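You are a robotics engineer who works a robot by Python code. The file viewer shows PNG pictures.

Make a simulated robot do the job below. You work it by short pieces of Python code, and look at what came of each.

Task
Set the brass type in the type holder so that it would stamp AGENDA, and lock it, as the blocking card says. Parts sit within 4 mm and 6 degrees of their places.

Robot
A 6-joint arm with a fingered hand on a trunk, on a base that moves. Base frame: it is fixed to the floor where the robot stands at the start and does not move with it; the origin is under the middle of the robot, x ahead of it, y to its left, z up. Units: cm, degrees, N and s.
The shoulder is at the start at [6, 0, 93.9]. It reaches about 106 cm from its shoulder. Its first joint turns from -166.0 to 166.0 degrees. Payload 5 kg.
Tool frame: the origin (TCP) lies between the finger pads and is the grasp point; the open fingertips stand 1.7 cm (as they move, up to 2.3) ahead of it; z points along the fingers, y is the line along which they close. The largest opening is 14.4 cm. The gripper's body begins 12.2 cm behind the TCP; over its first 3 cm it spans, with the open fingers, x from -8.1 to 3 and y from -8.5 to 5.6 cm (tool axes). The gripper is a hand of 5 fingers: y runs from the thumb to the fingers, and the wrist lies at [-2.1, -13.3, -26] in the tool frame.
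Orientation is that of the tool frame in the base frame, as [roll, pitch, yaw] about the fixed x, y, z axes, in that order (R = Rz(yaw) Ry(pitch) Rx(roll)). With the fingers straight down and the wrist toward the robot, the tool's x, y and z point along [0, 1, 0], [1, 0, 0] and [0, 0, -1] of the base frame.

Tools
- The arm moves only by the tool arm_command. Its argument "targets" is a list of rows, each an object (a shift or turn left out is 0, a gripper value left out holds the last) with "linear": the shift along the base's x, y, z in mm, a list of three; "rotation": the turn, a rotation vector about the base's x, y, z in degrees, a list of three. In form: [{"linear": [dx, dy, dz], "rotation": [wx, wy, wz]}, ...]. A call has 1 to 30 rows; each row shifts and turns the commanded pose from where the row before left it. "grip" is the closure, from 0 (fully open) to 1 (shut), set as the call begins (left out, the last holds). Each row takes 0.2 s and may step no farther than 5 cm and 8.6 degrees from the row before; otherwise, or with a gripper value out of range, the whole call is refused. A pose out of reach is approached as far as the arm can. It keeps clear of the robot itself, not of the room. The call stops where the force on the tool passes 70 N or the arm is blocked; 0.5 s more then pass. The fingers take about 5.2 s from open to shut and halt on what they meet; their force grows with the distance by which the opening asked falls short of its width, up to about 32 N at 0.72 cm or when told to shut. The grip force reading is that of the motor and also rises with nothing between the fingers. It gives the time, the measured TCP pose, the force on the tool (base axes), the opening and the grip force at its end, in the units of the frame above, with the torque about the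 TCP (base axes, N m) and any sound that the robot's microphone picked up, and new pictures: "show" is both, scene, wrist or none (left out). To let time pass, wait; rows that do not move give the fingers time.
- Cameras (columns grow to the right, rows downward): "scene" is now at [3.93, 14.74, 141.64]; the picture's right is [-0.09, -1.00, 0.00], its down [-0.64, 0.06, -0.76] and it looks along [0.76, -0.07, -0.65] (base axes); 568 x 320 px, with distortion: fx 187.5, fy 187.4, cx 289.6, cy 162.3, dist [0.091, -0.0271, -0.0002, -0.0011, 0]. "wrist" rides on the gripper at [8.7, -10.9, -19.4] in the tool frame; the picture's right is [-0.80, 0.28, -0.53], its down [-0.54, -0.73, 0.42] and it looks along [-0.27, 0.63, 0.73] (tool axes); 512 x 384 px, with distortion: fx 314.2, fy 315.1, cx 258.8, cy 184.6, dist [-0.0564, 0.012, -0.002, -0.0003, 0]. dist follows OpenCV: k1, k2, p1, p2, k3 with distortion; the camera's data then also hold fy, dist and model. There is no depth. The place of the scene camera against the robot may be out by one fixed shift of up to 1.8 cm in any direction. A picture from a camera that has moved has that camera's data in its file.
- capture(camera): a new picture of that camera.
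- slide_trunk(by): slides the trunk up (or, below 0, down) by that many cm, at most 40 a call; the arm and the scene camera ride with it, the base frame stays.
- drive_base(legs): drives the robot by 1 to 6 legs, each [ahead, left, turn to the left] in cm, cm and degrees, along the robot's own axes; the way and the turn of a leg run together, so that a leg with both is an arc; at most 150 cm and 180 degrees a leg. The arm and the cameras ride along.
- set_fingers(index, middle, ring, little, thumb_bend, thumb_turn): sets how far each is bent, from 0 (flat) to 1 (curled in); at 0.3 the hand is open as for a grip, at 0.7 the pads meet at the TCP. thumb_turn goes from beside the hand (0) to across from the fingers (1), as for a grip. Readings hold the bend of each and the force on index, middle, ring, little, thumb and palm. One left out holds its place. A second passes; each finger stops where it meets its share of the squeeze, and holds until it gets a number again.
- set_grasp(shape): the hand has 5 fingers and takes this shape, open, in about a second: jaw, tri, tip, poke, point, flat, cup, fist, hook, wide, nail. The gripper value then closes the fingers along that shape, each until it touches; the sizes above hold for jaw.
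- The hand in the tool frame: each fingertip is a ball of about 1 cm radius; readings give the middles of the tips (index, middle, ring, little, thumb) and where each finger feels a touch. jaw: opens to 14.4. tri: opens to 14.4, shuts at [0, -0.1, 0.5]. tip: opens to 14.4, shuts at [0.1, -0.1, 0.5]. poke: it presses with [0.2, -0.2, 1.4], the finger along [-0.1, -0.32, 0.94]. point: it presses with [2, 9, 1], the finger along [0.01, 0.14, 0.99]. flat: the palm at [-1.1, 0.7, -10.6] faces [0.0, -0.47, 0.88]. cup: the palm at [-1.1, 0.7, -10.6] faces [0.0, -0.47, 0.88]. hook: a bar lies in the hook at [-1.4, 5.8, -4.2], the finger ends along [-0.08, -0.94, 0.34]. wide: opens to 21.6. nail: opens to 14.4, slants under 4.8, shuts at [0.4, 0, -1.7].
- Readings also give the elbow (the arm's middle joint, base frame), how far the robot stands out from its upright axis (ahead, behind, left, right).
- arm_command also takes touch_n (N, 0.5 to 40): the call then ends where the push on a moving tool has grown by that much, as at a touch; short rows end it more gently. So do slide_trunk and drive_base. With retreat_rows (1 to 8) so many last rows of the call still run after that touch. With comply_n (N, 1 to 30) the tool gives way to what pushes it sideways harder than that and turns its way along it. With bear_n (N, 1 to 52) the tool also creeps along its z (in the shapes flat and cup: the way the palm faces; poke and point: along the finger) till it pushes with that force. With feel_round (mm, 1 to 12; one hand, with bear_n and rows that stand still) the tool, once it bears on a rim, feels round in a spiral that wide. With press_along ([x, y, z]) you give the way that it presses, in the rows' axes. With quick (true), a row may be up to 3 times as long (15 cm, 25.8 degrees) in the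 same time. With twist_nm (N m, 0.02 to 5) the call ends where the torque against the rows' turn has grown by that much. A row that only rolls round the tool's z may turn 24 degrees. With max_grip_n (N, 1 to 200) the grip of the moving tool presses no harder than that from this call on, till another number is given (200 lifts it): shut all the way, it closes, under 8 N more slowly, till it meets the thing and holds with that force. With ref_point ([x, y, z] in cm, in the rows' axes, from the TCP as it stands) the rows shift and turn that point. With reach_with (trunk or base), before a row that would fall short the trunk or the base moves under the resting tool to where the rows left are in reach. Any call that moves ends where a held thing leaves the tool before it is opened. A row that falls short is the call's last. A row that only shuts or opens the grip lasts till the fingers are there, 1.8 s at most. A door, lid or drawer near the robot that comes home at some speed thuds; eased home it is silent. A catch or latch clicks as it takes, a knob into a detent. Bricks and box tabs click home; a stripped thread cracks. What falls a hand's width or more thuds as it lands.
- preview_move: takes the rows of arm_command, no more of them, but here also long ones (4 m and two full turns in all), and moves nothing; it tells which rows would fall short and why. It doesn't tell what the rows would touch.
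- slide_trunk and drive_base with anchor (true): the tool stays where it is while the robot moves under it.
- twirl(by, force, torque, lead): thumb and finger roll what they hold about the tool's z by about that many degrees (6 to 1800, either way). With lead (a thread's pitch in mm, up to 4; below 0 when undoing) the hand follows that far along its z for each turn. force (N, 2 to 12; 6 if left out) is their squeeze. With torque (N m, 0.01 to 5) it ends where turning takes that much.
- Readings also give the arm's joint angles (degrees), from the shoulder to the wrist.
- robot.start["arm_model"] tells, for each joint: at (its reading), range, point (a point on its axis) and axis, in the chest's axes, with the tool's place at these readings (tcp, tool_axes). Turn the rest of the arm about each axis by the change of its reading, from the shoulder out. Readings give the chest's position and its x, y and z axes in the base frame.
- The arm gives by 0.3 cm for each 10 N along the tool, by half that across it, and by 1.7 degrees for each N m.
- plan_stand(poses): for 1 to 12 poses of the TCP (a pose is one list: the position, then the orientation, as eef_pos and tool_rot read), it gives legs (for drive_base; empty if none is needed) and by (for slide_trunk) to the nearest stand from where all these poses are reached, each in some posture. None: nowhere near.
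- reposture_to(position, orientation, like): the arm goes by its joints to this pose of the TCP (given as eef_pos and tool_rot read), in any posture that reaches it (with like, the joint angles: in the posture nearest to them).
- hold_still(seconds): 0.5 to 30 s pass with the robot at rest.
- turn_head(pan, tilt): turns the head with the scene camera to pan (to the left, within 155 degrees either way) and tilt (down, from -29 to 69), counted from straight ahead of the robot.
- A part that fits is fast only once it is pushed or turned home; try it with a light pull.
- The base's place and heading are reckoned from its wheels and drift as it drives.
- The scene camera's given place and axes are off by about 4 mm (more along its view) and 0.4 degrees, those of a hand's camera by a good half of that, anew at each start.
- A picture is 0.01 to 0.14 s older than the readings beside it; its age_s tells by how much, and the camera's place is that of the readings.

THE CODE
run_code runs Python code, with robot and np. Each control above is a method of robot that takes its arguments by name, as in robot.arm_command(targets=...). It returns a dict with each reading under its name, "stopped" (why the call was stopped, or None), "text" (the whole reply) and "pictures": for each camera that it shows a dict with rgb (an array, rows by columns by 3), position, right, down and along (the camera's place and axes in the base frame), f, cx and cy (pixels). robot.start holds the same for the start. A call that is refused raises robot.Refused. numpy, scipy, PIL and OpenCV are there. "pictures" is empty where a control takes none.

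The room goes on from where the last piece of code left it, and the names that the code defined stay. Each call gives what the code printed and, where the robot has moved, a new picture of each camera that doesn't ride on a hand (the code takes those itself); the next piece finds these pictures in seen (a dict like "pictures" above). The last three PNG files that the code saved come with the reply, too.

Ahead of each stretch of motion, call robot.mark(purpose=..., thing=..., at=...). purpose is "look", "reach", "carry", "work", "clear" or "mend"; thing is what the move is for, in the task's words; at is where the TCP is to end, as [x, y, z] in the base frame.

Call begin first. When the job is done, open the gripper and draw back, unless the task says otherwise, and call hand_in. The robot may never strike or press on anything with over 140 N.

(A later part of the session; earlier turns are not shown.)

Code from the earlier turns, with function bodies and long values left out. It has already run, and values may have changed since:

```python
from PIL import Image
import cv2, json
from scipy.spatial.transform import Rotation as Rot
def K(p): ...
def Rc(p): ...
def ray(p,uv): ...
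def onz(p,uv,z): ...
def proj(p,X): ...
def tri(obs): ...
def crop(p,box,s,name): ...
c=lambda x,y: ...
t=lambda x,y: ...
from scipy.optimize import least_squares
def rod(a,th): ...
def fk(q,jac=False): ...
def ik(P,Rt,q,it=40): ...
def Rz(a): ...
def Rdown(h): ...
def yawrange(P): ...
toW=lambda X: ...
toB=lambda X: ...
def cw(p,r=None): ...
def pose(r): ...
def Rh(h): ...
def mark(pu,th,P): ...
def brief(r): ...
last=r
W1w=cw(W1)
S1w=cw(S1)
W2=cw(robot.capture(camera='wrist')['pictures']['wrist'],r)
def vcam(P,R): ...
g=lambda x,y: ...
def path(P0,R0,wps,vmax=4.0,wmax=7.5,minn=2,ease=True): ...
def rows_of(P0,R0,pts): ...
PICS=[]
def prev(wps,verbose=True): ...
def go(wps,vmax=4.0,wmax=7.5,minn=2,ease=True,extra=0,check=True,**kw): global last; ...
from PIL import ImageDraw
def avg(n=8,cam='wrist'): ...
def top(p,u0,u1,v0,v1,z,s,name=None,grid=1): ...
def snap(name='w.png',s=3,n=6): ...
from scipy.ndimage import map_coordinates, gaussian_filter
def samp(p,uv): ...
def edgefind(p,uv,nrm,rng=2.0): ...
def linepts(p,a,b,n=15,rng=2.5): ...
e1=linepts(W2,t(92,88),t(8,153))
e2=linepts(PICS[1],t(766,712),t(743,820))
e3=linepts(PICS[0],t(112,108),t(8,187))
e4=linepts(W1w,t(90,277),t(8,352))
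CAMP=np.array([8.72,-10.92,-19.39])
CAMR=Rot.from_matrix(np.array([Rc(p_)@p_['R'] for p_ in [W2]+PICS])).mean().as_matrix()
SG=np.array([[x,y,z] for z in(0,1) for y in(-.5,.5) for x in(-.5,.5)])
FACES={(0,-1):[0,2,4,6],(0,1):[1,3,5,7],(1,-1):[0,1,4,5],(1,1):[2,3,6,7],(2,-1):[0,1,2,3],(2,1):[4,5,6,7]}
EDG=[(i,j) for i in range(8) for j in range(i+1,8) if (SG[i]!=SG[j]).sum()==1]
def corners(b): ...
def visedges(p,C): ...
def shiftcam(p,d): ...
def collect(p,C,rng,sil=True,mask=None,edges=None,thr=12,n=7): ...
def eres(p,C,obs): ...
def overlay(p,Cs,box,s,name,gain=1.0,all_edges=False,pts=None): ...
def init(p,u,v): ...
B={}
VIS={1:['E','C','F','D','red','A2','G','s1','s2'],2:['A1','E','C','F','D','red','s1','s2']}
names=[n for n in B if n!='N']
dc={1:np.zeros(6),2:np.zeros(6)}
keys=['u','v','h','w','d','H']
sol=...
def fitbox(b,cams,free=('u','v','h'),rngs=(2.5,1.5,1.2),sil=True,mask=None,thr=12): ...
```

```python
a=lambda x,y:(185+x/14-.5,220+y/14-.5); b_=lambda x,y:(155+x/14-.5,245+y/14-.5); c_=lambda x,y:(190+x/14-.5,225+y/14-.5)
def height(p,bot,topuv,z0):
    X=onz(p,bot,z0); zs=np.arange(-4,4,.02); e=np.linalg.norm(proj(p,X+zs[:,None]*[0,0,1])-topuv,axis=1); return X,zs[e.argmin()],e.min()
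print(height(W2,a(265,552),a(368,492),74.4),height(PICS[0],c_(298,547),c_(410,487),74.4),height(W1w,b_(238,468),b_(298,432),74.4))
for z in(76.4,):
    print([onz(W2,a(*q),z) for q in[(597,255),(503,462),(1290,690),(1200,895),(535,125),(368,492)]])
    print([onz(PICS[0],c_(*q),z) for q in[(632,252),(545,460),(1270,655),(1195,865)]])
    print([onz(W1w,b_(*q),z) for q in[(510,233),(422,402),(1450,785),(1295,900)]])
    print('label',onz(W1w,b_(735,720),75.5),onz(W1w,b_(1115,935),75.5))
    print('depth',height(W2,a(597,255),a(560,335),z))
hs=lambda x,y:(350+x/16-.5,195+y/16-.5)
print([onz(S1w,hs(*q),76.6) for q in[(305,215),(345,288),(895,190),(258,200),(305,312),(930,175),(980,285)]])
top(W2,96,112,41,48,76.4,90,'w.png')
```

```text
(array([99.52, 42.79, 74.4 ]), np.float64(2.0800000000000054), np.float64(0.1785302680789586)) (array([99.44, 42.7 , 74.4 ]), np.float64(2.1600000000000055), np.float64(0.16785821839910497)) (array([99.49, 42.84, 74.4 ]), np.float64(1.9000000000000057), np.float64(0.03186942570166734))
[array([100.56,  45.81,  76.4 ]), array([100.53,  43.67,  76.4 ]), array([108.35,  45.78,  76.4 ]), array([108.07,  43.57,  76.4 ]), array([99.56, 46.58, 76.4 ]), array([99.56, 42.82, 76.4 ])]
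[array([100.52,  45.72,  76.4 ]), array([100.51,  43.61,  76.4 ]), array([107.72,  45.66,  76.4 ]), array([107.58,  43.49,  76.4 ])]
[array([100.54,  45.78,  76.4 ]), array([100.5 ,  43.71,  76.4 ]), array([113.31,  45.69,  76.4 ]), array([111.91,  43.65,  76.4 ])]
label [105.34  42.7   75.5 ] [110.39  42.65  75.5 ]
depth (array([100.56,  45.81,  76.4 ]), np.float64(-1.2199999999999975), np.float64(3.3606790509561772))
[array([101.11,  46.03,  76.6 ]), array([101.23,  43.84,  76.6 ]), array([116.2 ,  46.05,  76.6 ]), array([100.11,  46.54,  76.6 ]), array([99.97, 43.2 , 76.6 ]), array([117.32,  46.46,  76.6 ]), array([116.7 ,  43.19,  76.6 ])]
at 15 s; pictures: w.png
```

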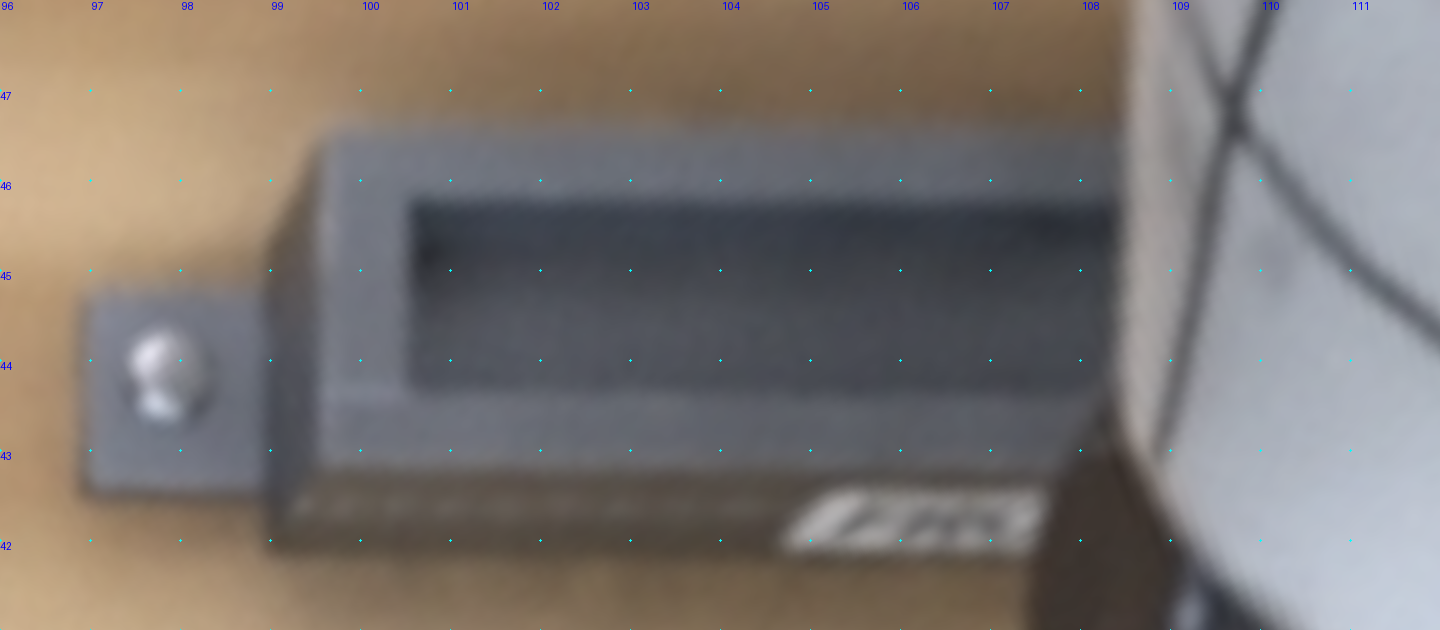

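```python
def campose(p):
    R=Rc(p).T@CAMR; return p['position']-R@CAMP,R
def ang(R): return Rot.from_matrix(R@Rh(0).T).as_euler('zxy',degrees=True)
def go(wps,frm=None,vmax=4.0,wmax=7.5,minn=2,ease=True,extra=0,check=True,**kw):
    global last
    P0,R0=frm if frm is not None else pose(last)
    rows=rows_of(P0,R0,path(P0,R0,wps,vmax,wmax,minn,ease))
    assert len(rows)+extra<=30,len(rows)
    if check:
        x=robot.preview_move(targets=rows)
        assert 'every row is in reach' in x, x['text']
    last=robot.arm_command(targets=rows+[{'linear':[0,0,0]}]*extra,**kw); brief(last); return last
def localize(p,boxes,mask=None,rngs=(3,1.5,1.2)):
    # prior: mean of the two pose readings
    P1,R1=campose(p); P=(P1+p['P'])/2; R=Rot.from_matrix([R1,p['R']]).mean().as_matrix()
    def cam(d):
        q=dict(p); v=vcam(P+d[:3],Rot.from_rotvec(d[3:],degrees=True).as_matrix()@R)
        for k in('position','right','down','along'): q[k]=v[k]
        return q
    samp(p,np.zeros((1,2))); d=np.zeros(6)
    for rng in rngs:
        if not boxes: break
        ob=[collect(cam(d),corners(b),rng,True,mask) for b in boxes]
        f=lambda d: np.concatenate([eres(cam(d),corners(b),o)/.6 for b,o in zip(boxes,ob)]+[d/[.08,.08,.06,.12,.12,.12]])
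        d=least_squares(f,d,loss='soft_l1').x
    q=cam(d); q['pose']=campose(q); print('loc',q['pose'][0],ang(q['pose'][1]),'corr',d); return q
q=localize(PICS[2],[B[n] for n in VIS[2]])
b=B['s1']; T=np.array([b['u'],b['v'],76.7])
mark('reach','grey spacer',T)
go([(T,Rh(b['h']))],frm=q['pose'],vmax=1.5,touch_n=4)
p=snap(None); q=localize(p,[B[n] for n in('A1','E','C','F','D')])
overlay(q,[corners(B[n]) for n in('s1','s2','F','D','red')],(150,140,310,310),7,'w.png',1.2)
```

```text
loc [55.25 46.76 81.3 ] [-3.73 -0.03  0.4 ] corr [ 0.04 -0.08  0.01 -0.08 -0.    0.  ]
t 18.0 P [55.53 46.88 76.65] h,tilt [-5.2  -0.08  0.21] F [-0.54 -0.66  1.8 ] w 3.69 gf 0.1 ff [1.4, 0.1, 0.0, 0.1, 0.0, 0.1] stop None
   tips [0.02, 2.99, 0.58] [0.02, -2.94, 0.39] q [-36.4, -6.1, 0.0, 122.5, -50.4, 47.8, 54.4] {'touch': [[0.39, 3.17, 1.84], None, None, None, None], "joints allow a turn about the tool's z of": [190.0, -20.0]}
pic 3
loc [55.45 46.99 76.57] [-5.29 -0.04  0.22] corr [-0.09  0.02 -0.08 -0.    0.01 -0.08]
at 18 s; pictures: scene, w.png
```

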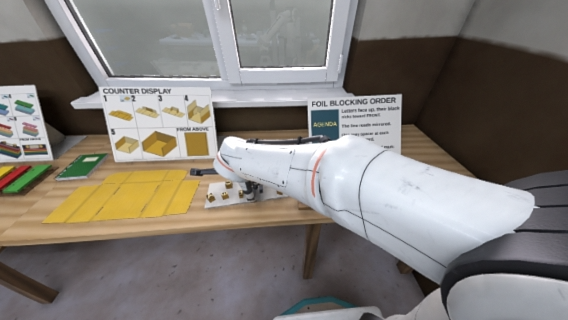

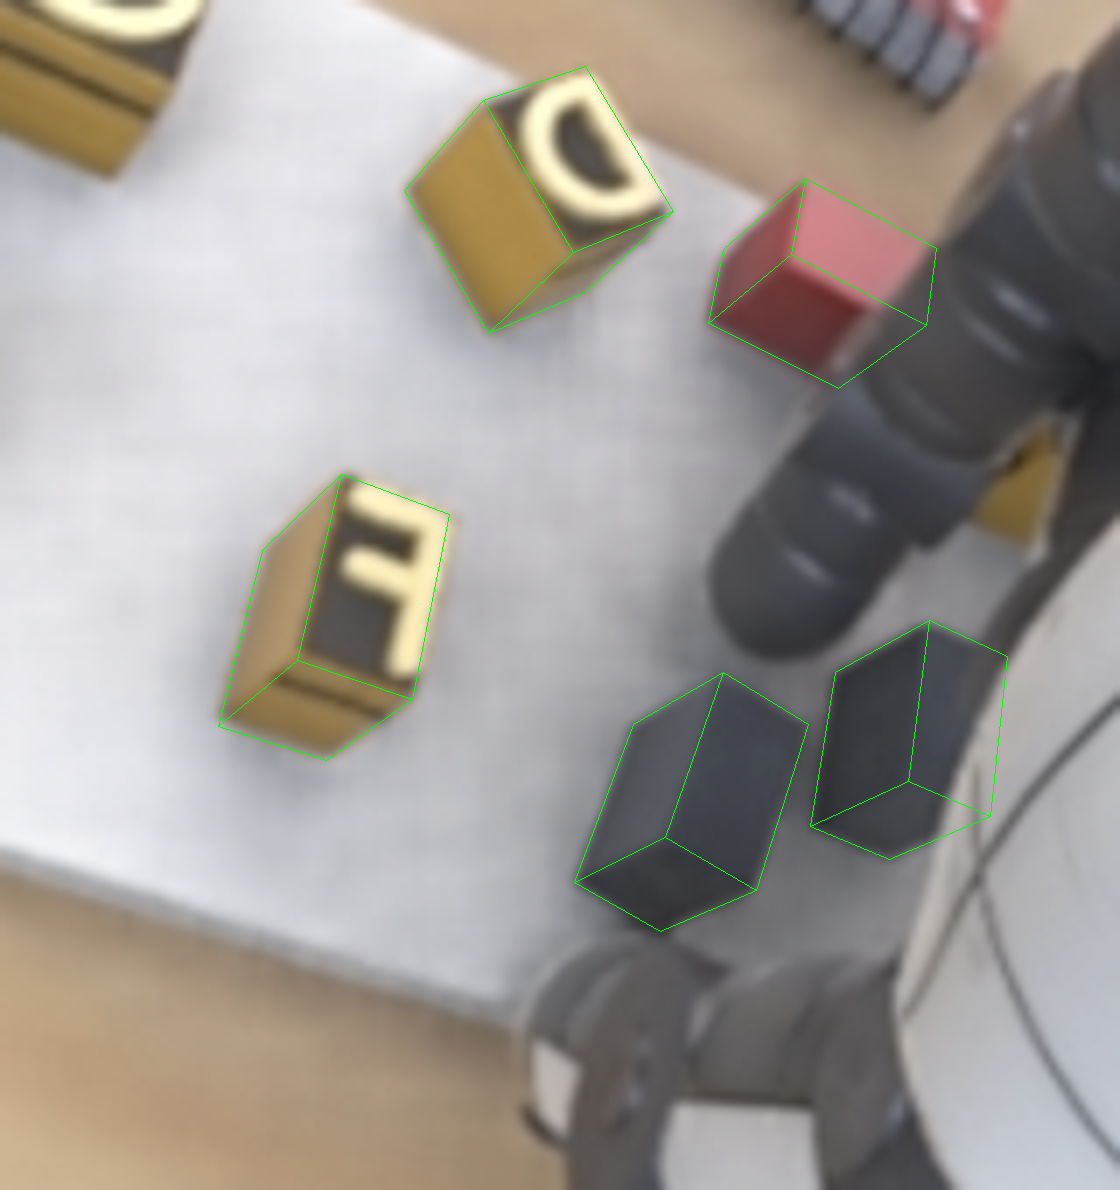

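```python
CAMP0=CAMP.copy(); dC=np.array([0.12,-0.17,-0.28]); CAMP=CAMP0+dC
sh=Rh(-3)@dC
for n in B: B[n]['u']+=sh[0];B[n]['v']+=sh[1];B[n]['z']=75.0
def readpose(p):
    R1=Rc(p).T@CAMR; P1=p['position']-R1@CAMP0
    return (P1+p['P'])/2,Rot.from_matrix([R1,p['R']]).mean().as_matrix()
def withpose(p,P,R):
    q=dict(p); v=vcam(P,R)
    for k in('position','right','down','along'): q[k]=v[k]
    q['pose']=(np.array(P),R); return q
def localize(p,boxes,mask=None,rngs=(3,1.5,1.2)):
    P,R=readpose(p); samp(p,np.zeros((1,2))); d=np.zeros(6)
    cam=lambda d: withpose(p,P+d[:3],Rot.from_rotvec(d[3:],degrees=True).as_matrix()@R)
    for rng in rngs:
        if not boxes: break
        ob=[collect(cam(d),corners(b),rng,True,mask) for b in boxes]
        f=lambda d: np.concatenate([eres(cam(d),corners(b),o)/.6 for b,o in zip(boxes,ob)]+[d/[.08,.08,.06,.12,.12,.12]])
        d=least_squares(f,d,loss='soft_l1').x
    q=cam(d); print('loc',q['pose'][0],ang(q['pose'][1]),'corr',d); return q
q=localize(PICS[3],[B[n] for n in('A1','E','C','F','D','s1')])
b=B['s1']; T=np.array([b['u'],b['v'],q['pose'][0][2]+0.52]); print(T)
go([(T,Rh(b['h']))],frm=q['pose'],vmax=1.5,minn=1,ease=False)
Z={'linear':[0,0,0]}
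last=robot.arm_command(targets=[Z]*3,grip=1,max_grip_n=8); brief(last)
p=snap(None); q=localize(p,[B[n] for n in('A1','E','C','F','D')])
overlay(q,[corners(B[n]) for n in('s1','s2')],(200,200,300,310),11,'w.png',1.4)
```

```text
loc [55.46 46.98 76.61] [-5.26 -0.1   0.16] corr [-0.08  0.01 -0.04 -0.06 -0.05 -0.06]
[55.28 46.85 77.13]
t 18.6 P [55.44 46.99 76.98] h,tilt [-4.7  -0.12 -0.29] F [-0.9  -1.44  0.3 ] w 3.72 gf 0.1 ff [0.0, 0.0, 0.0, 0.0, 0.0, 0.0] stop None
   tips [0.02, 2.99, 0.58] [0.02, -2.94, 0.39] q [-36.7, -6.2, 0.0, 122.0, -50.5, 48.8, 53.1] {"joints allow a turn about the tool's z of": [190.0, -20.0]}
t 20.7 P [55.43 47.   76.98] h,tilt [-4.7  -0.12 -0.29] F [-0.1   0.98 -0.6 ] w 1.82 gf 8.0 ff [7.1, 0.0, 0.0, 0.1, 7.1, 0.0] stop None
   tips [0.06, 1.81, 0.49] [0.05, -1.9, 0.38] q [-36.7, -6.2, 0.0, 122.0, -50.4, 48.8, 53.1] {'mean force': [-0.07, 0.07, 0.02], 'touch': [[0.08, 1.08, 0.45], None, None, None, [0.03, -1.0, 0.43]], "joints allow a turn about the tool's z of": [190.0, -20.0]}
pic 4
loc [55.41 46.91 77.  ] [-4.75 -0.17 -0.28] corr [-0.04  0.01  0.    0.    0.05 -0.08]
at 21 s; pictures: scene, w.png
```

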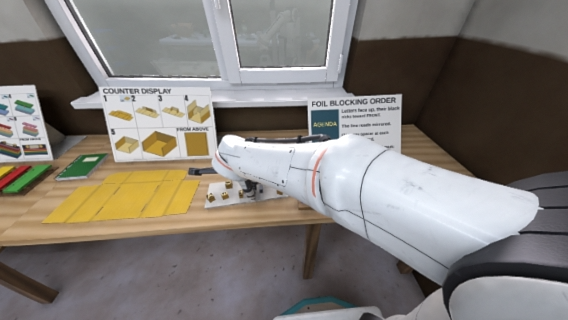

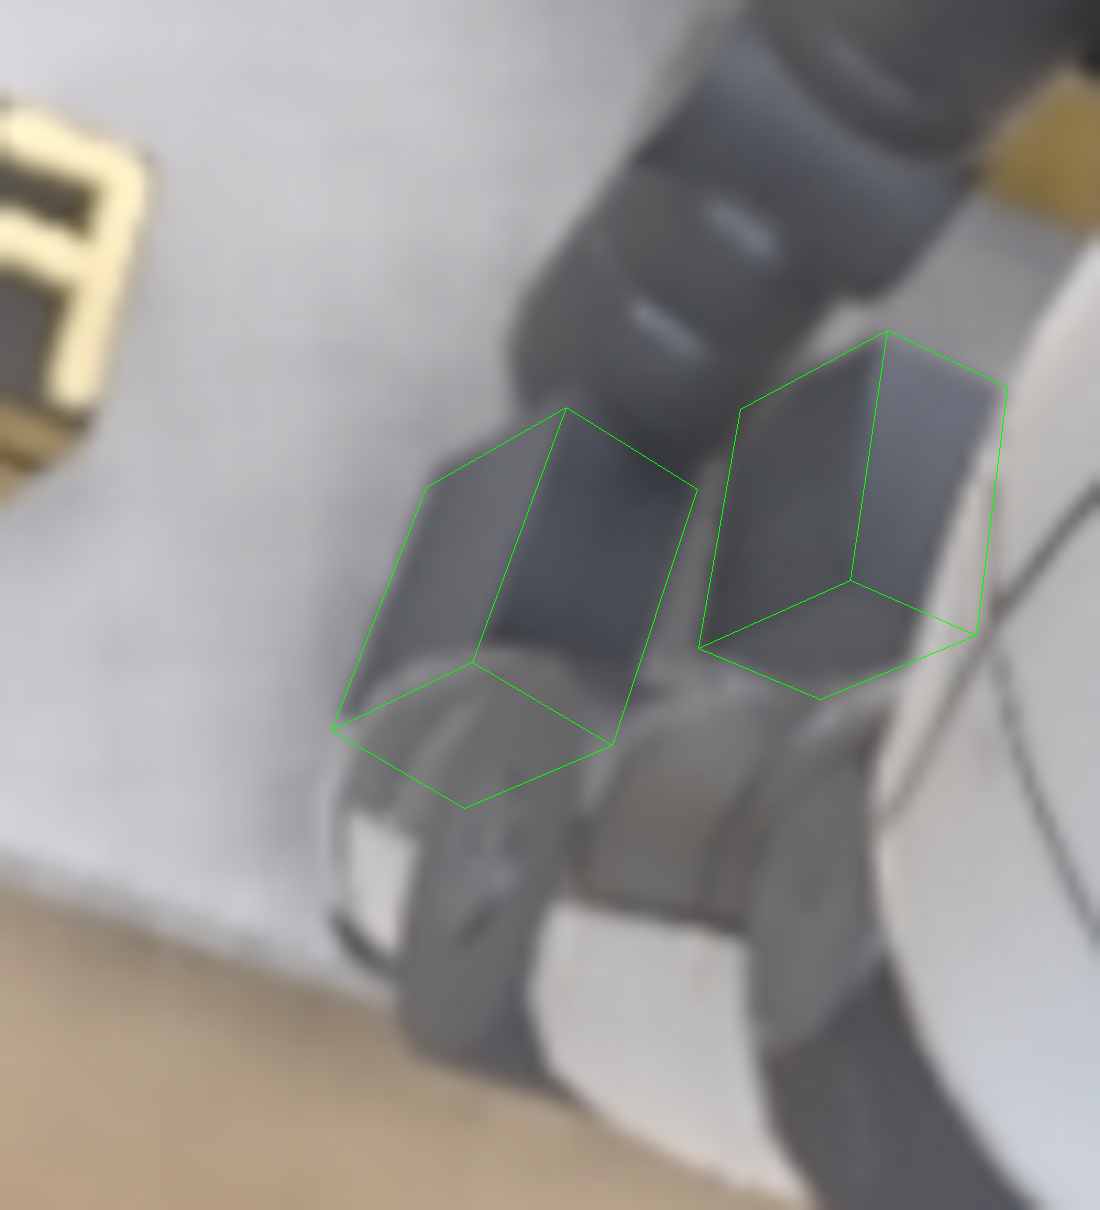

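```python
T=np.array([101.45,44.53,79.3])
mark('carry','grey spacer',[101.15,44.53,78.2])
P,R=q['pose']
go([(P+[0,0,3.5],R),([68,48.5,86.8],Rh(-3)),([88,48.5,86.8],Rh(-1)),([100,45,82.5],Rh(-.4)),(T,Rh(-.4))],frm=q['pose'])
p=snap('c.png'); q=localize(p,[])
HOL=dict(u=100.41+7.35,v=44.5,z=75.5,h=-.4,w=14.7,d=2.16,H=1.18)
def held(pose_,g):
    P,R=pose_; Rb=R@Rh(0).T@Rot.from_euler('zxy',[g.get('h',0),g.get('rx',0),g.get('ry',0)],degrees=True).as_matrix()
    c=P+R@np.array([g['x'],g['y'],0.45])-Rb@np.array([0,0,g['zb']-.45])
    return dict(u=c[0],v=c[1],z=c[2],R=Rb,w=g['w'],d=g['d'],H=g['H'],h=0)
g=dict(x=.13,y=.04,zb=2.0,w=1.16,d=2.03,H=1.98)
overlay(q,[corners(HOL),corners(held(q['pose'],g))],(190,200,300,310),11,'w.png',1.4)
```

```text
t 25.2 P [101.07  44.45  79.4 ] h,tilt [-0.3  0.3  0.2] F [ 0.12  0.19 -0.9 ] w 1.83 gf 7.7 ff [7.1, 0.0, 0.0, 0.0, 7.0, 0.0] stop None
   tips [0.06, 1.81, 0.49] [0.05, -1.9, 0.38] q [40.7, -11.3, 0.0, 123.7, 21.7, 49.7, -73.2] {'touch': [[0.08, 1.0, 0.53], None, None, None, [0.06, -0.95, 0.43]], "joints allow a turn about the tool's z of": [20.0, -90.0]}
pic 5
loc [101.17  44.41  79.34] [-0.24  0.35  0.16] corr [0. 0. 0. 0. 0. 0.]
at 25 s; pictures: scene, c.png, w.png
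```

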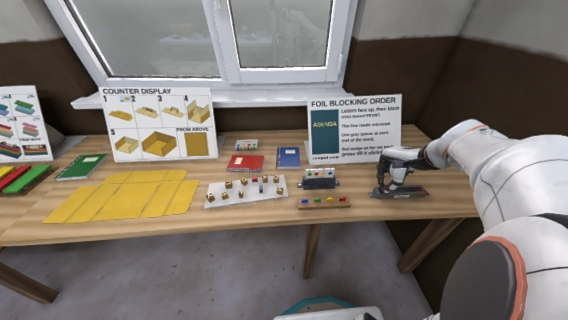

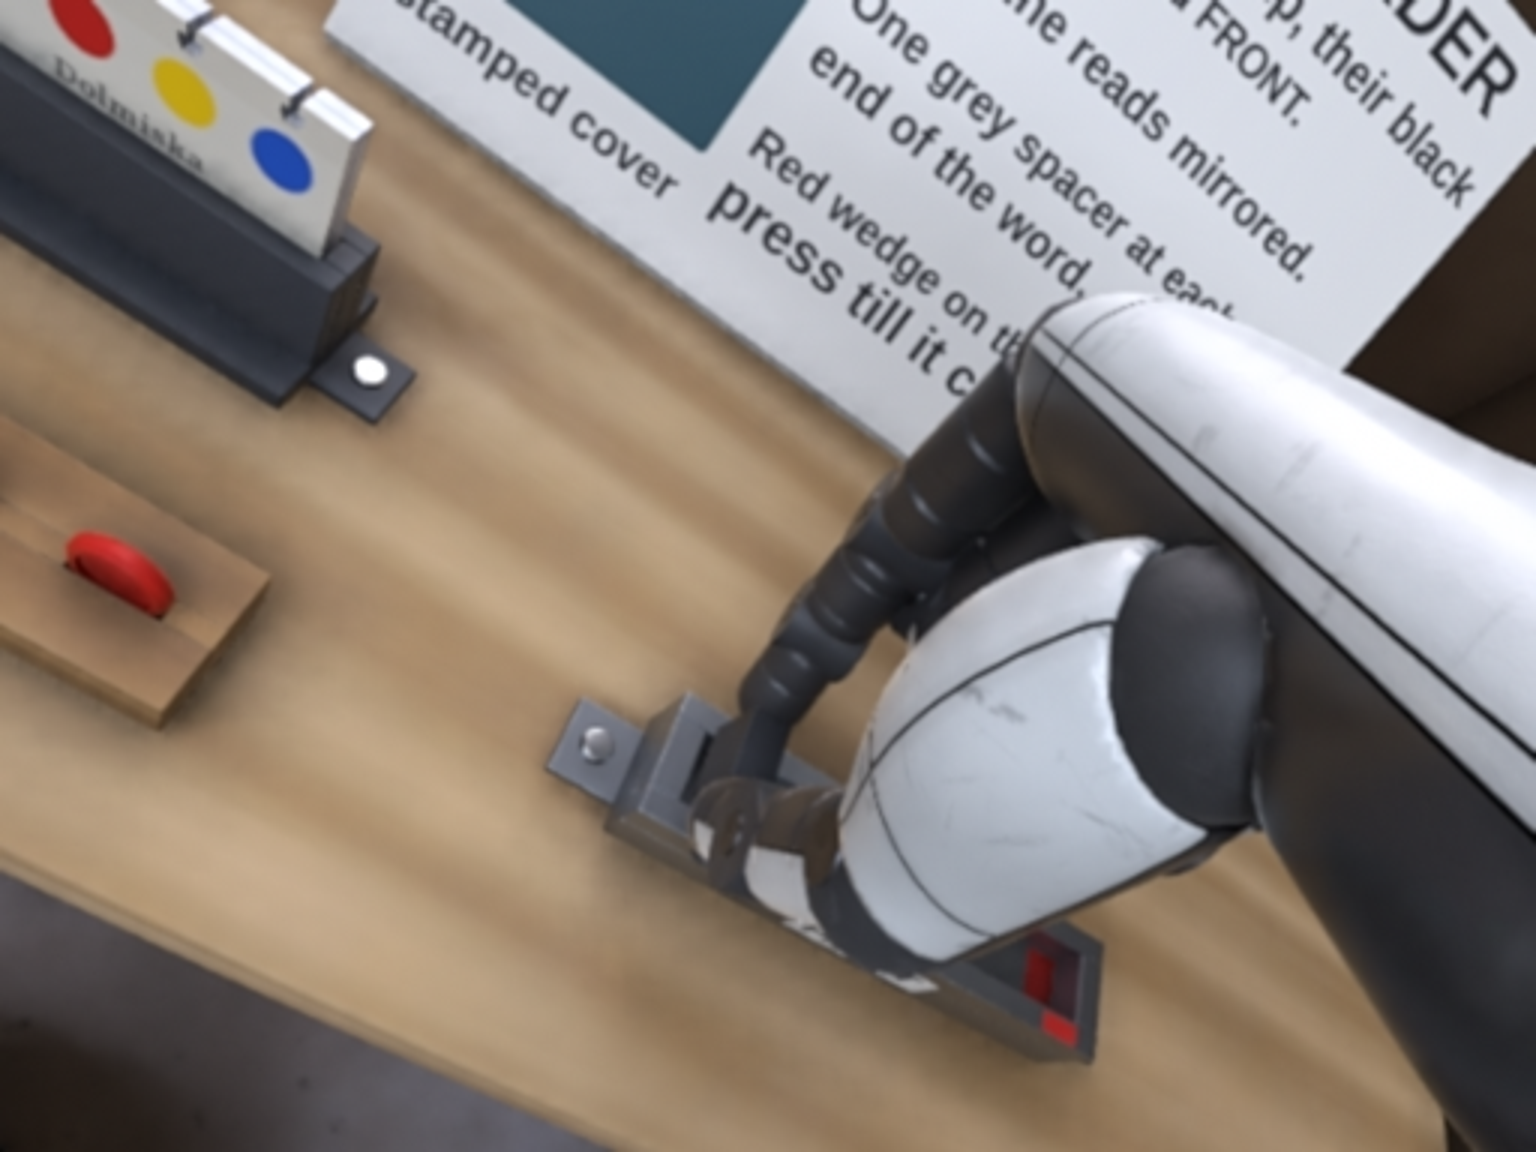

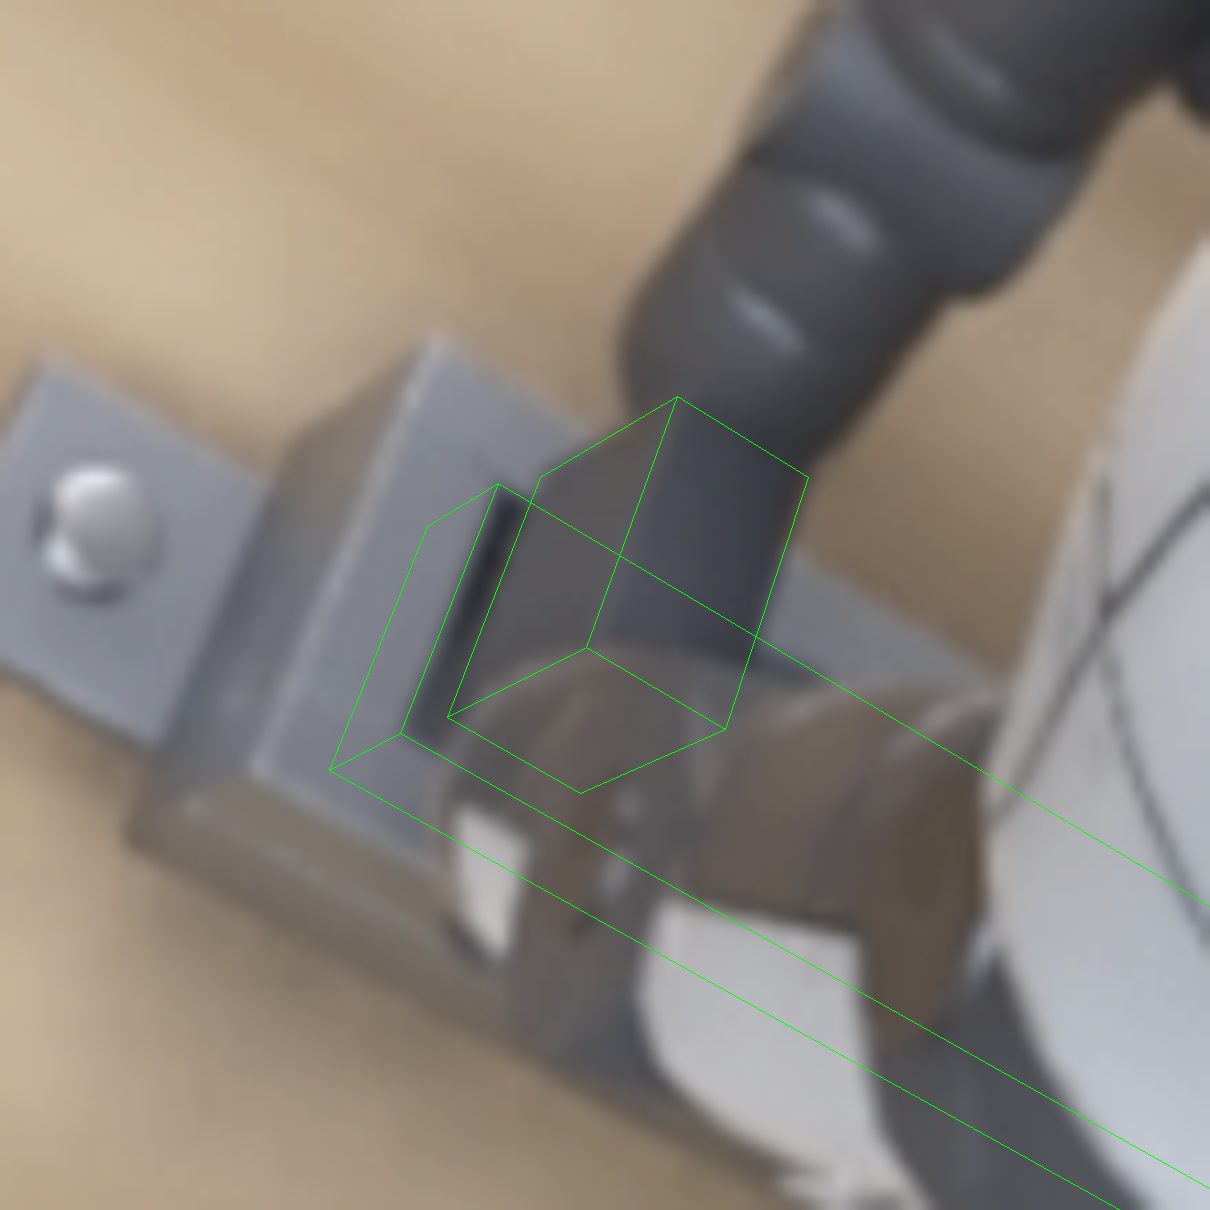

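```python
from matplotlib.path import Path as MP
```

```text
Traceback (most recent call last):
  File "code23", line 2, in <module>
    from matplotlib.path import Path as MP
ModuleNotFoundError: No module named 'matplotlib'
at 25 s; pictures: none, as the robot has not moved
```

```python
q5=q
qq=dict(q); qq['rgb']=(255*(q['rgb']/255.)**(1/1.4)).astype(np.uint8)
top(qq,96,118,41,48,76.68,75,'c.png')
overlay(q,[corners(HOL)],(290,290,380,365),14,'w.png',1.4)
```

```text
at 25 s; pictures: c.png, w.png
```

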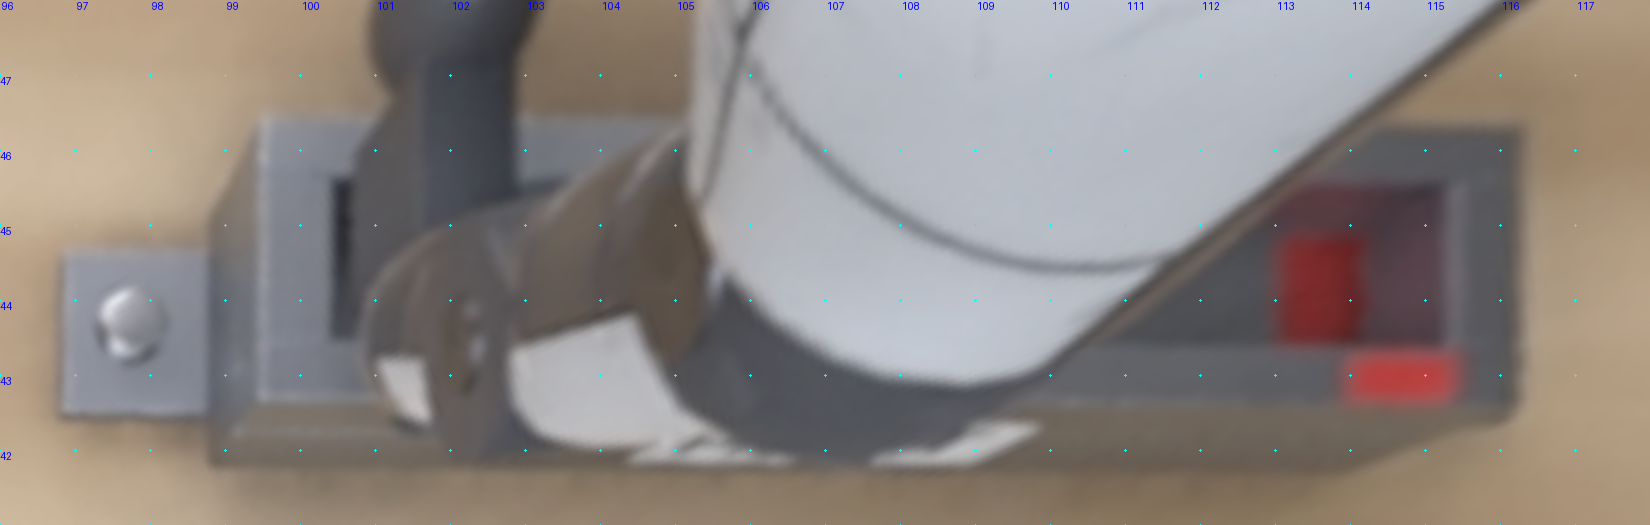

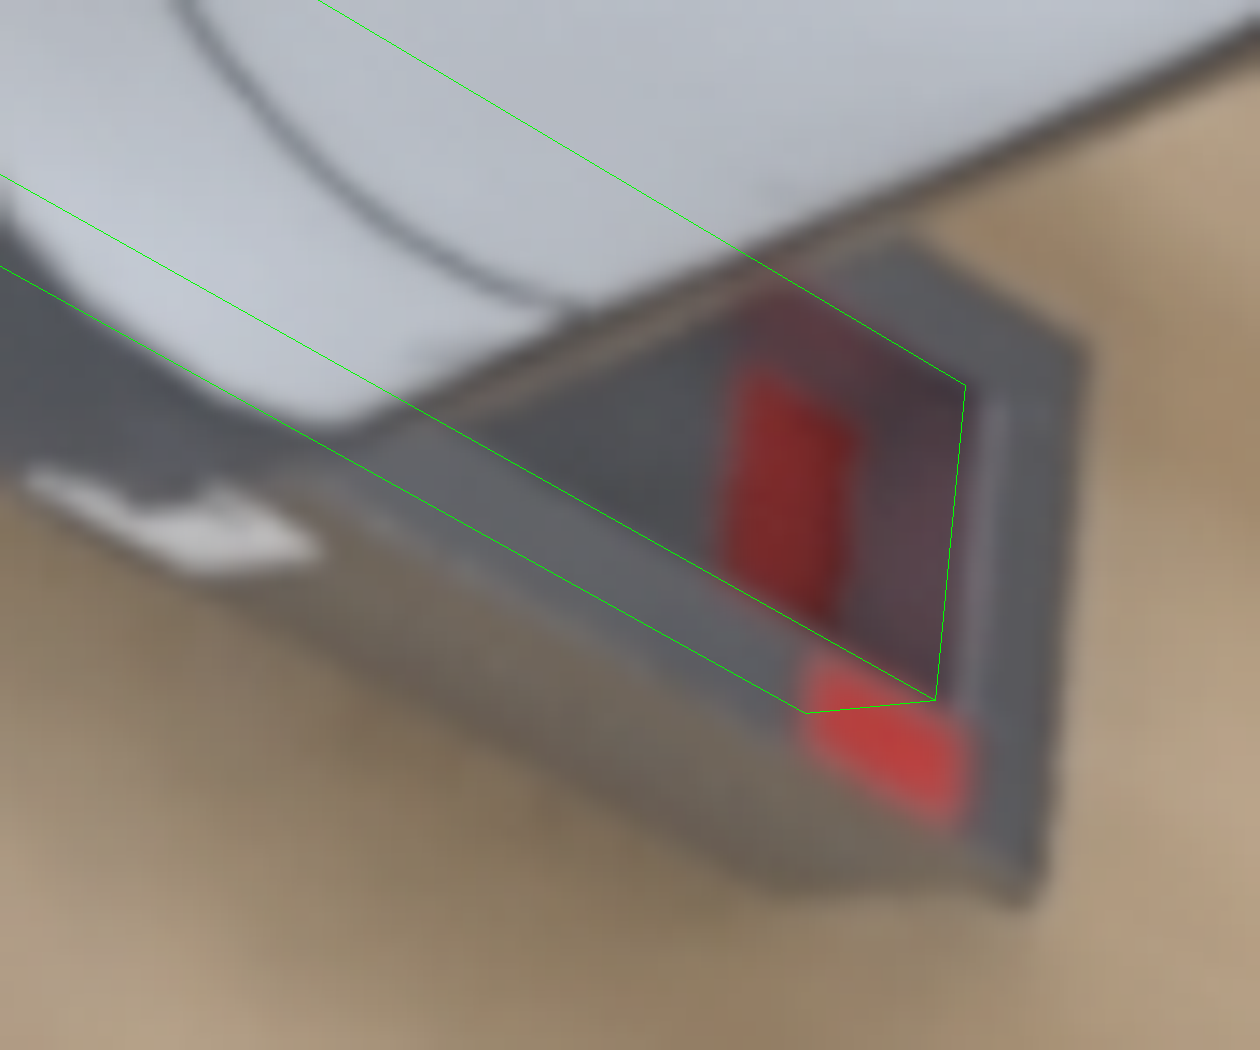

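```python
HM=np.zeros((384,512),np.uint8)
cv2.fillPoly(HM,[np.array([(340,95),(512,95),(512,384),(465,384),(418,282),(362,306),(322,324),(305,327),(280,322),(262,308),(244,302),(229,286),(227,268),(231,257),(236,243),(244,237),(244,226),(285,160)],np.int32)],1)
def mk(M):
    return lambda uv: M[np.clip(uv[:,1].round().astype(int),0,383),np.clip(uv[:,0].round().astype(int),0,511)]>0
hmask=mk(cv2.dilate(HM,np.ones((5,5),np.uint8)))
TM=np.zeros((384,512),np.uint8)
cv2.fillPoly(TM,[np.array([(228,290),(228,266),(234,259),(243,256),(262,258),(285,256),(285,330)],np.int32),np.array([(244,226),(244,239),(252,239),(262,247),(267,244),(290,210),(260,200)],np.int32)],1); tmask=mk(TM)
def fitheld(q,g,free=('x','y'),prior=None,sil=True,thr=8):
    g=dict(g); [g.setdefault(k,0.) for k in free]; g0=dict(g); sg=dict(x=.15,y=.08,zb=.08,h=2,rx=2,ry=3,w=.05)
    for rng in(2.5,1.5,1.2):
        ob=collect(q,corners(held(q['pose'],g)),rng,sil,tmask,thr=thr,n=9)
        def f(x):
            g.update(zip(free,x)); return np.r_[eres(q,corners(held(q['pose'],g)),ob)/.4,[(g[k]-g0[k])/sg[k] for k in free]]
        sol=least_squares(f,[g[k] for k in free],loss='soft_l1'); f(sol.x)
    print('held',{k:round(float(v),2) for k,v in g.items()},'res',round(np.median(abs(sol.fun))*.4,2),len(sol.fun)); return g
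q4=localize(PICS[4],[B[n] for n in('A1','E','C','F','D')])
g=fitheld(q4,g); fitheld(q4,g,('x','y','h','ry','rx'));fitheld(q5,g,sil=False,thr=5)
HOL=dict(u=107.835,v=44.52,z=75.5,h=-.3,w=14.87,d=2.16,H=1.18)
OUT=dict(u=107.85,v=44.52,z=74.7,h=-.3,w=16.87,d=3.78,H=1.98)
EAR=dict(u=98.3,v=44.55,z=74.7,h=-.3,w=2.3,d=2.35,H=.3)
# reference edge points of the holder, measured in picture 5 (3D point + direction)
def hpt(u,v,z): return np.array([u,v+44.52-(u-107.835)*0.0052,z])
LINES=[(hpt(99.7,1.89,76.68),hpt(116,1.89,76.68)),(hpt(99.7,-1.89,76.68),hpt(113.5,-1.89,76.68)),(hpt(99.7,-1.89,74.7),hpt(116,-1.89,74.7)),
       (hpt(99.42,-1.6,76.68),hpt(99.42,1.6,76.68)),(hpt(116.3,-1.6,76.68),hpt(116.3,1.6,76.68)),
       (hpt(97.15,-.9,74.85),hpt(97.15,.9,74.85)),(hpt(97.4,1.15,75),hpt(99.1,1.15,75)),(hpt(97.4,-1.25,74.7),hpt(99.1,-1.25,74.7))]
def lineobs(q,L,rng,mask):
    n=int(max(6,np.linalg.norm(L[1]-L[0])*2.5)); X=L[0]+np.linspace(0,1,n)[:,None]*(L[1]-L[0]); uv=proj(q,X)
    d=uv[-1]-uv[0]; d/=np.linalg.norm(d); nr=np.tile([-d[1],d[0]],(n,1)); e,gm=edgefind(q,uv,nr,rng)
    ok=(gm>5)&~mask(uv)&(uv[:,0]>3)&(uv[:,0]<508)&(uv[:,1]>3)&(uv[:,1]<380); return X[ok],e[ok],nr[ok]
L2=[]
for L in LINES:
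    X,e,nr=lineobs(q5,L,2.5,hmask); Y=np.array([onz(q5,x,L[0][2]) for x in e]); k=1 if abs(L[1][0]-L[0][0])>.5 else 0
    o=np.zeros(3); o[k]=np.median((Y-X)[:,k]); print(len(X),o,np.std((Y-X)[:,k]).round(2)); L2.append((L[0]+o,L[1]+o))
def lochold(p,mask=hmask,lines=None,occ=[]):
    P,R=readpose(p); samp(p,np.zeros((1,2))); d=np.zeros(6)
    cam=lambda d: withpose(p,P+d[:3],Rot.from_rotvec(d[3:],degrees=True).as_matrix()@R)
    M=np.zeros((384,512),np.uint8)
    for b in occ: cv2.fillConvexPoly(M,cv2.convexHull(proj(cam(d),corners(b)).round().astype(np.int32)),1)
    m2=mk(cv2.dilate(M,np.ones((7,7),np.uint8))); mm=lambda uv: mask(uv)|m2(uv)
    for rng in(3.5,2,1.2):
        ob=[lineobs(cam(d),L,rng,mm) for L in (lines or L2)]; X,e,nr=[np.vstack([o[i] for o in ob]) for i in range(3)]
        f=lambda d: np.r_[((proj(cam(d),X)-e)*nr).sum(1)/.5,d/[.1,.1,.05,.12,.12,.12]]
        sol=least_squares(f,d,loss='soft_l1'); d=sol.x
    q=cam(d); print('loc',q['pose'][0],ang(q['pose'][1]),'corr',d,'n',len(X),'res',np.median(abs(sol.fun)*.5).round(2)); return q
q=lochold(PICS[5]); hb=held(q['pose'],g); print(corners(hb)[:4])
```

```text
loc [55.41 46.91 77.  ] [-4.75 -0.17 -0.28] corr [-0.04  0.01  0.    0.    0.05 -0.08]
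held {'x': 0.11, 'y': 0.12, 'zb': 2.0, 'w': 1.16, 'd': 2.03, 'H': 1.98} res 0.14 20
held {'x': 0.1, 'y': 0.13, 'zb': 2.0, 'w': 1.16, 'd': 2.03, 'H': 1.98, 'h': 0.14, 'ry': 0.94, 'rx': 0.01} res 0.04 23
held {'x': 0.1, 'y': 0.14, 'zb': 2.0, 'w': 1.16, 'd': 2.03, 'H': 1.98} res 0.51 27
5 [ 0.   -0.05  0.  ] 0.04
11 [0.   0.03 0.  ] 0.05
19 [ 0.   -0.17  0.  ] 0.05
8 [0.02 0.   0.  ] 0.01
8 [-0.01  0.    0.  ] 0.02
6 [0.08 0.   0.  ] 0.01
5 [ 0.   -0.17  0.  ] 0.01
6 [ 0.   -0.01  0.  ] 0.01
loc [101.18  44.42  79.33] [-0.27  0.34  0.17] corr [ 0.    0.01 -0.   -0.    0.   -0.02] n 69 res 0.11
[[100.48  43.54  77.33]
 [101.64  43.53  77.33]
 [100.48  45.57  77.34]
 [101.64  45.56  77.34]]
at 25 s; pictures: none, as the robot has not moved
```

```python
P,R=q['pose']
go([(P+[0.1,0,-.4],R),(P+[0.1,0,-1.15],R)],frm=(P,R),vmax=.25,ease=False,touch_n=2.5,extra=2)
p=snap(None); q=lochold(p); hb=held(q['pose'],g); print(corners(hb)[:4])
overlay(q,[corners(HOL),corners(hb)],(190,200,300,310),11,'w.png',1.4)
overlay(q,[],(190,200,300,310),11,'c.png',1.4)
```

```text
t 26.9 P [101.34  44.54  78.16] h,tilt [-0.3  0.3  0.2] F [ 0.55 -1.76  0.  ] w 1.88 gf 8.1 ff [6.9, 0.1, 0.1, 0.0, 7.8, 0.0] stop stopped in row 6: the force on the tool changed by as much as was asked; the commanded pose now lies on the row's line, as far along as the tool got
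   tips [0.06, 1.81, 0.49] [-0.13, -1.77, 0.41] q [40.9, -10.3, 0.0, 124.2, 23.1, 48.4, -74.3] {'touch': [[0.07, 1.12, 0.51], None, None, None, [0.03, -1.0, 0.4]], "joints allow a turn about the tool's z of": [20.0, -90.0], 'stopped in row 6': "the force on the tool changed by as much as was asked; the commanded pose now lies on the row's line, as far along as the tool got"}
pic 6
loc [101.44  44.55  78.31] [-0.32  0.32  0.13] corr [ 0.04  0.04  0.06  0.01 -0.04 -0.06] n 67 res 0.11
[[100.74  43.67  76.3 ]
 [101.9   43.66  76.3 ]
 [100.75  45.7   76.32]
 [101.91  45.69  76.31]]
at 27 s; pictures: scene, w.png, c.png
```

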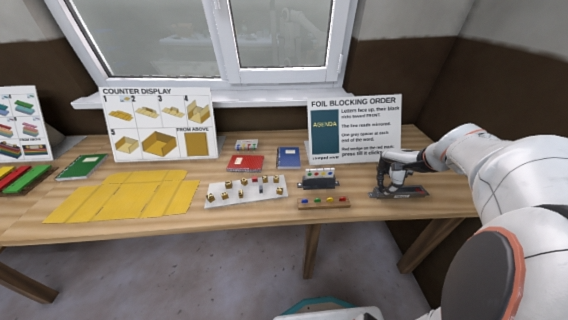

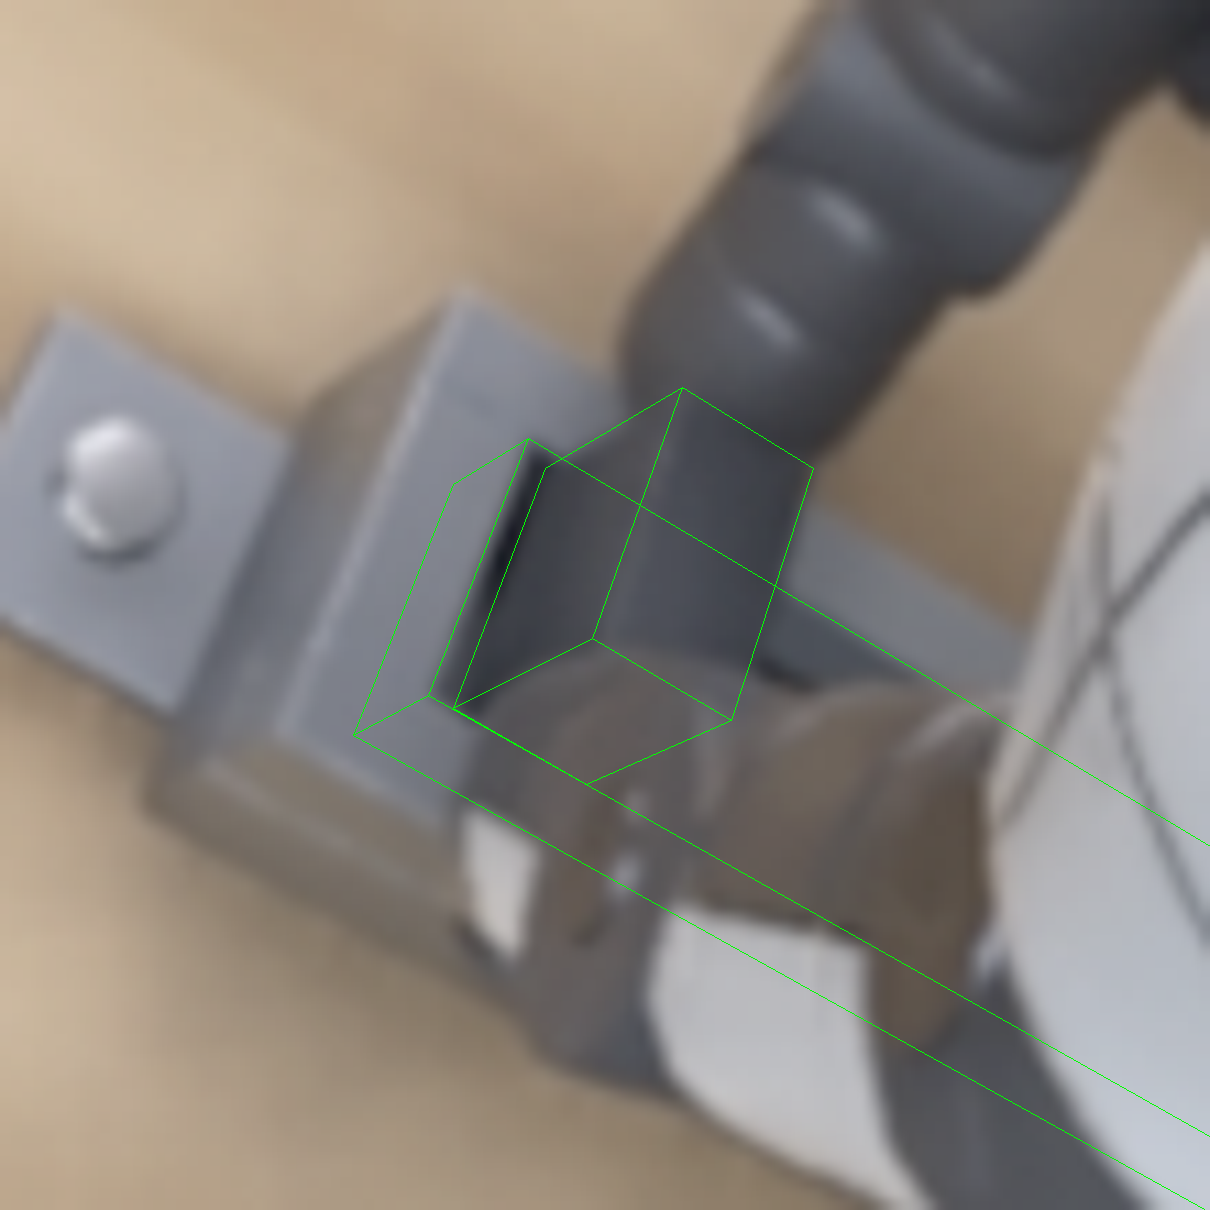

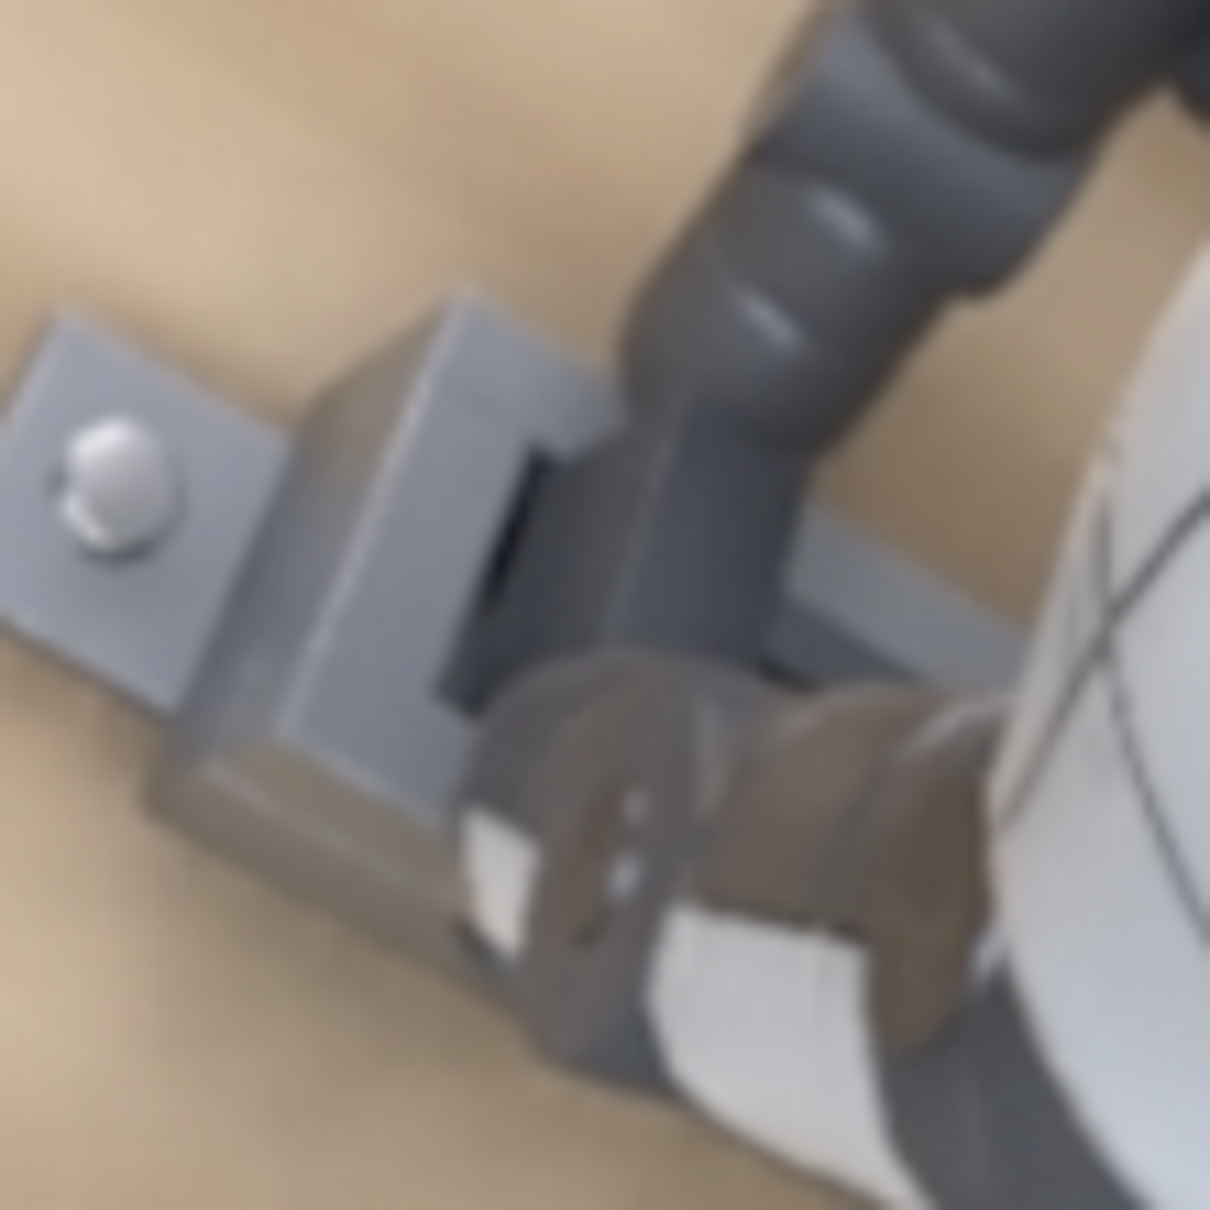

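```python
P,R=q['pose']
go([(P+[-.36,-.08,-.06],R)],frm=(P,R),vmax=.2,ease=False,touch_n=3,extra=2)
p=snap(None); q=lochold(p); hb=held(q['pose'],g); print(corners(hb)[:4])
def two(q,Cs,box=(195,205,295,300),s=8,gain=1.4,name='w.png'):
    a=overlay(q,Cs,box,s,None,gain); b=overlay(q,[],box,s,None,gain); im=Image.new('RGB',(a.width*2,a.height)); im.paste(a,(0,0)); im.paste(b,(a.width,0)); im.save(name)
two(q,[corners(HOL),corners(hb)])
```

```text
t 27.9 P [101.15  44.42  78.39] h,tilt [-0.3  0.3  0.2] F [ 1.16  0.79 -0.1 ] w 1.88 gf 7.8 ff [7.3, 0.0, 0.0, 0.0, 7.5, 0.0] stop None
   tips [0.06, 1.81, 0.49] [-0.13, -1.77, 0.41] q [40.4, -10.8, 0.0, 124.7, 23.0, 48.1, -73.7] {'mean force': [0.8, -0.58, -0.19], 'touch': [[0.1, 1.13, 0.53], None, None, None, [-0.01, -0.85, 0.37]], "joints allow a turn about the tool's z of": [20.0, -90.0]}
pic 7
loc [101.09  44.5   78.33] [-0.27  0.35  0.18] corr [-0.01  0.03  0.    0.02 -0.   -0.01] n 65 res 0.1
[[100.39  43.62  76.32]
 [101.55  43.62  76.32]
 [100.4   45.65  76.34]
 [101.56  45.65  76.33]]
at 28 s; pictures: scene, w.png
```

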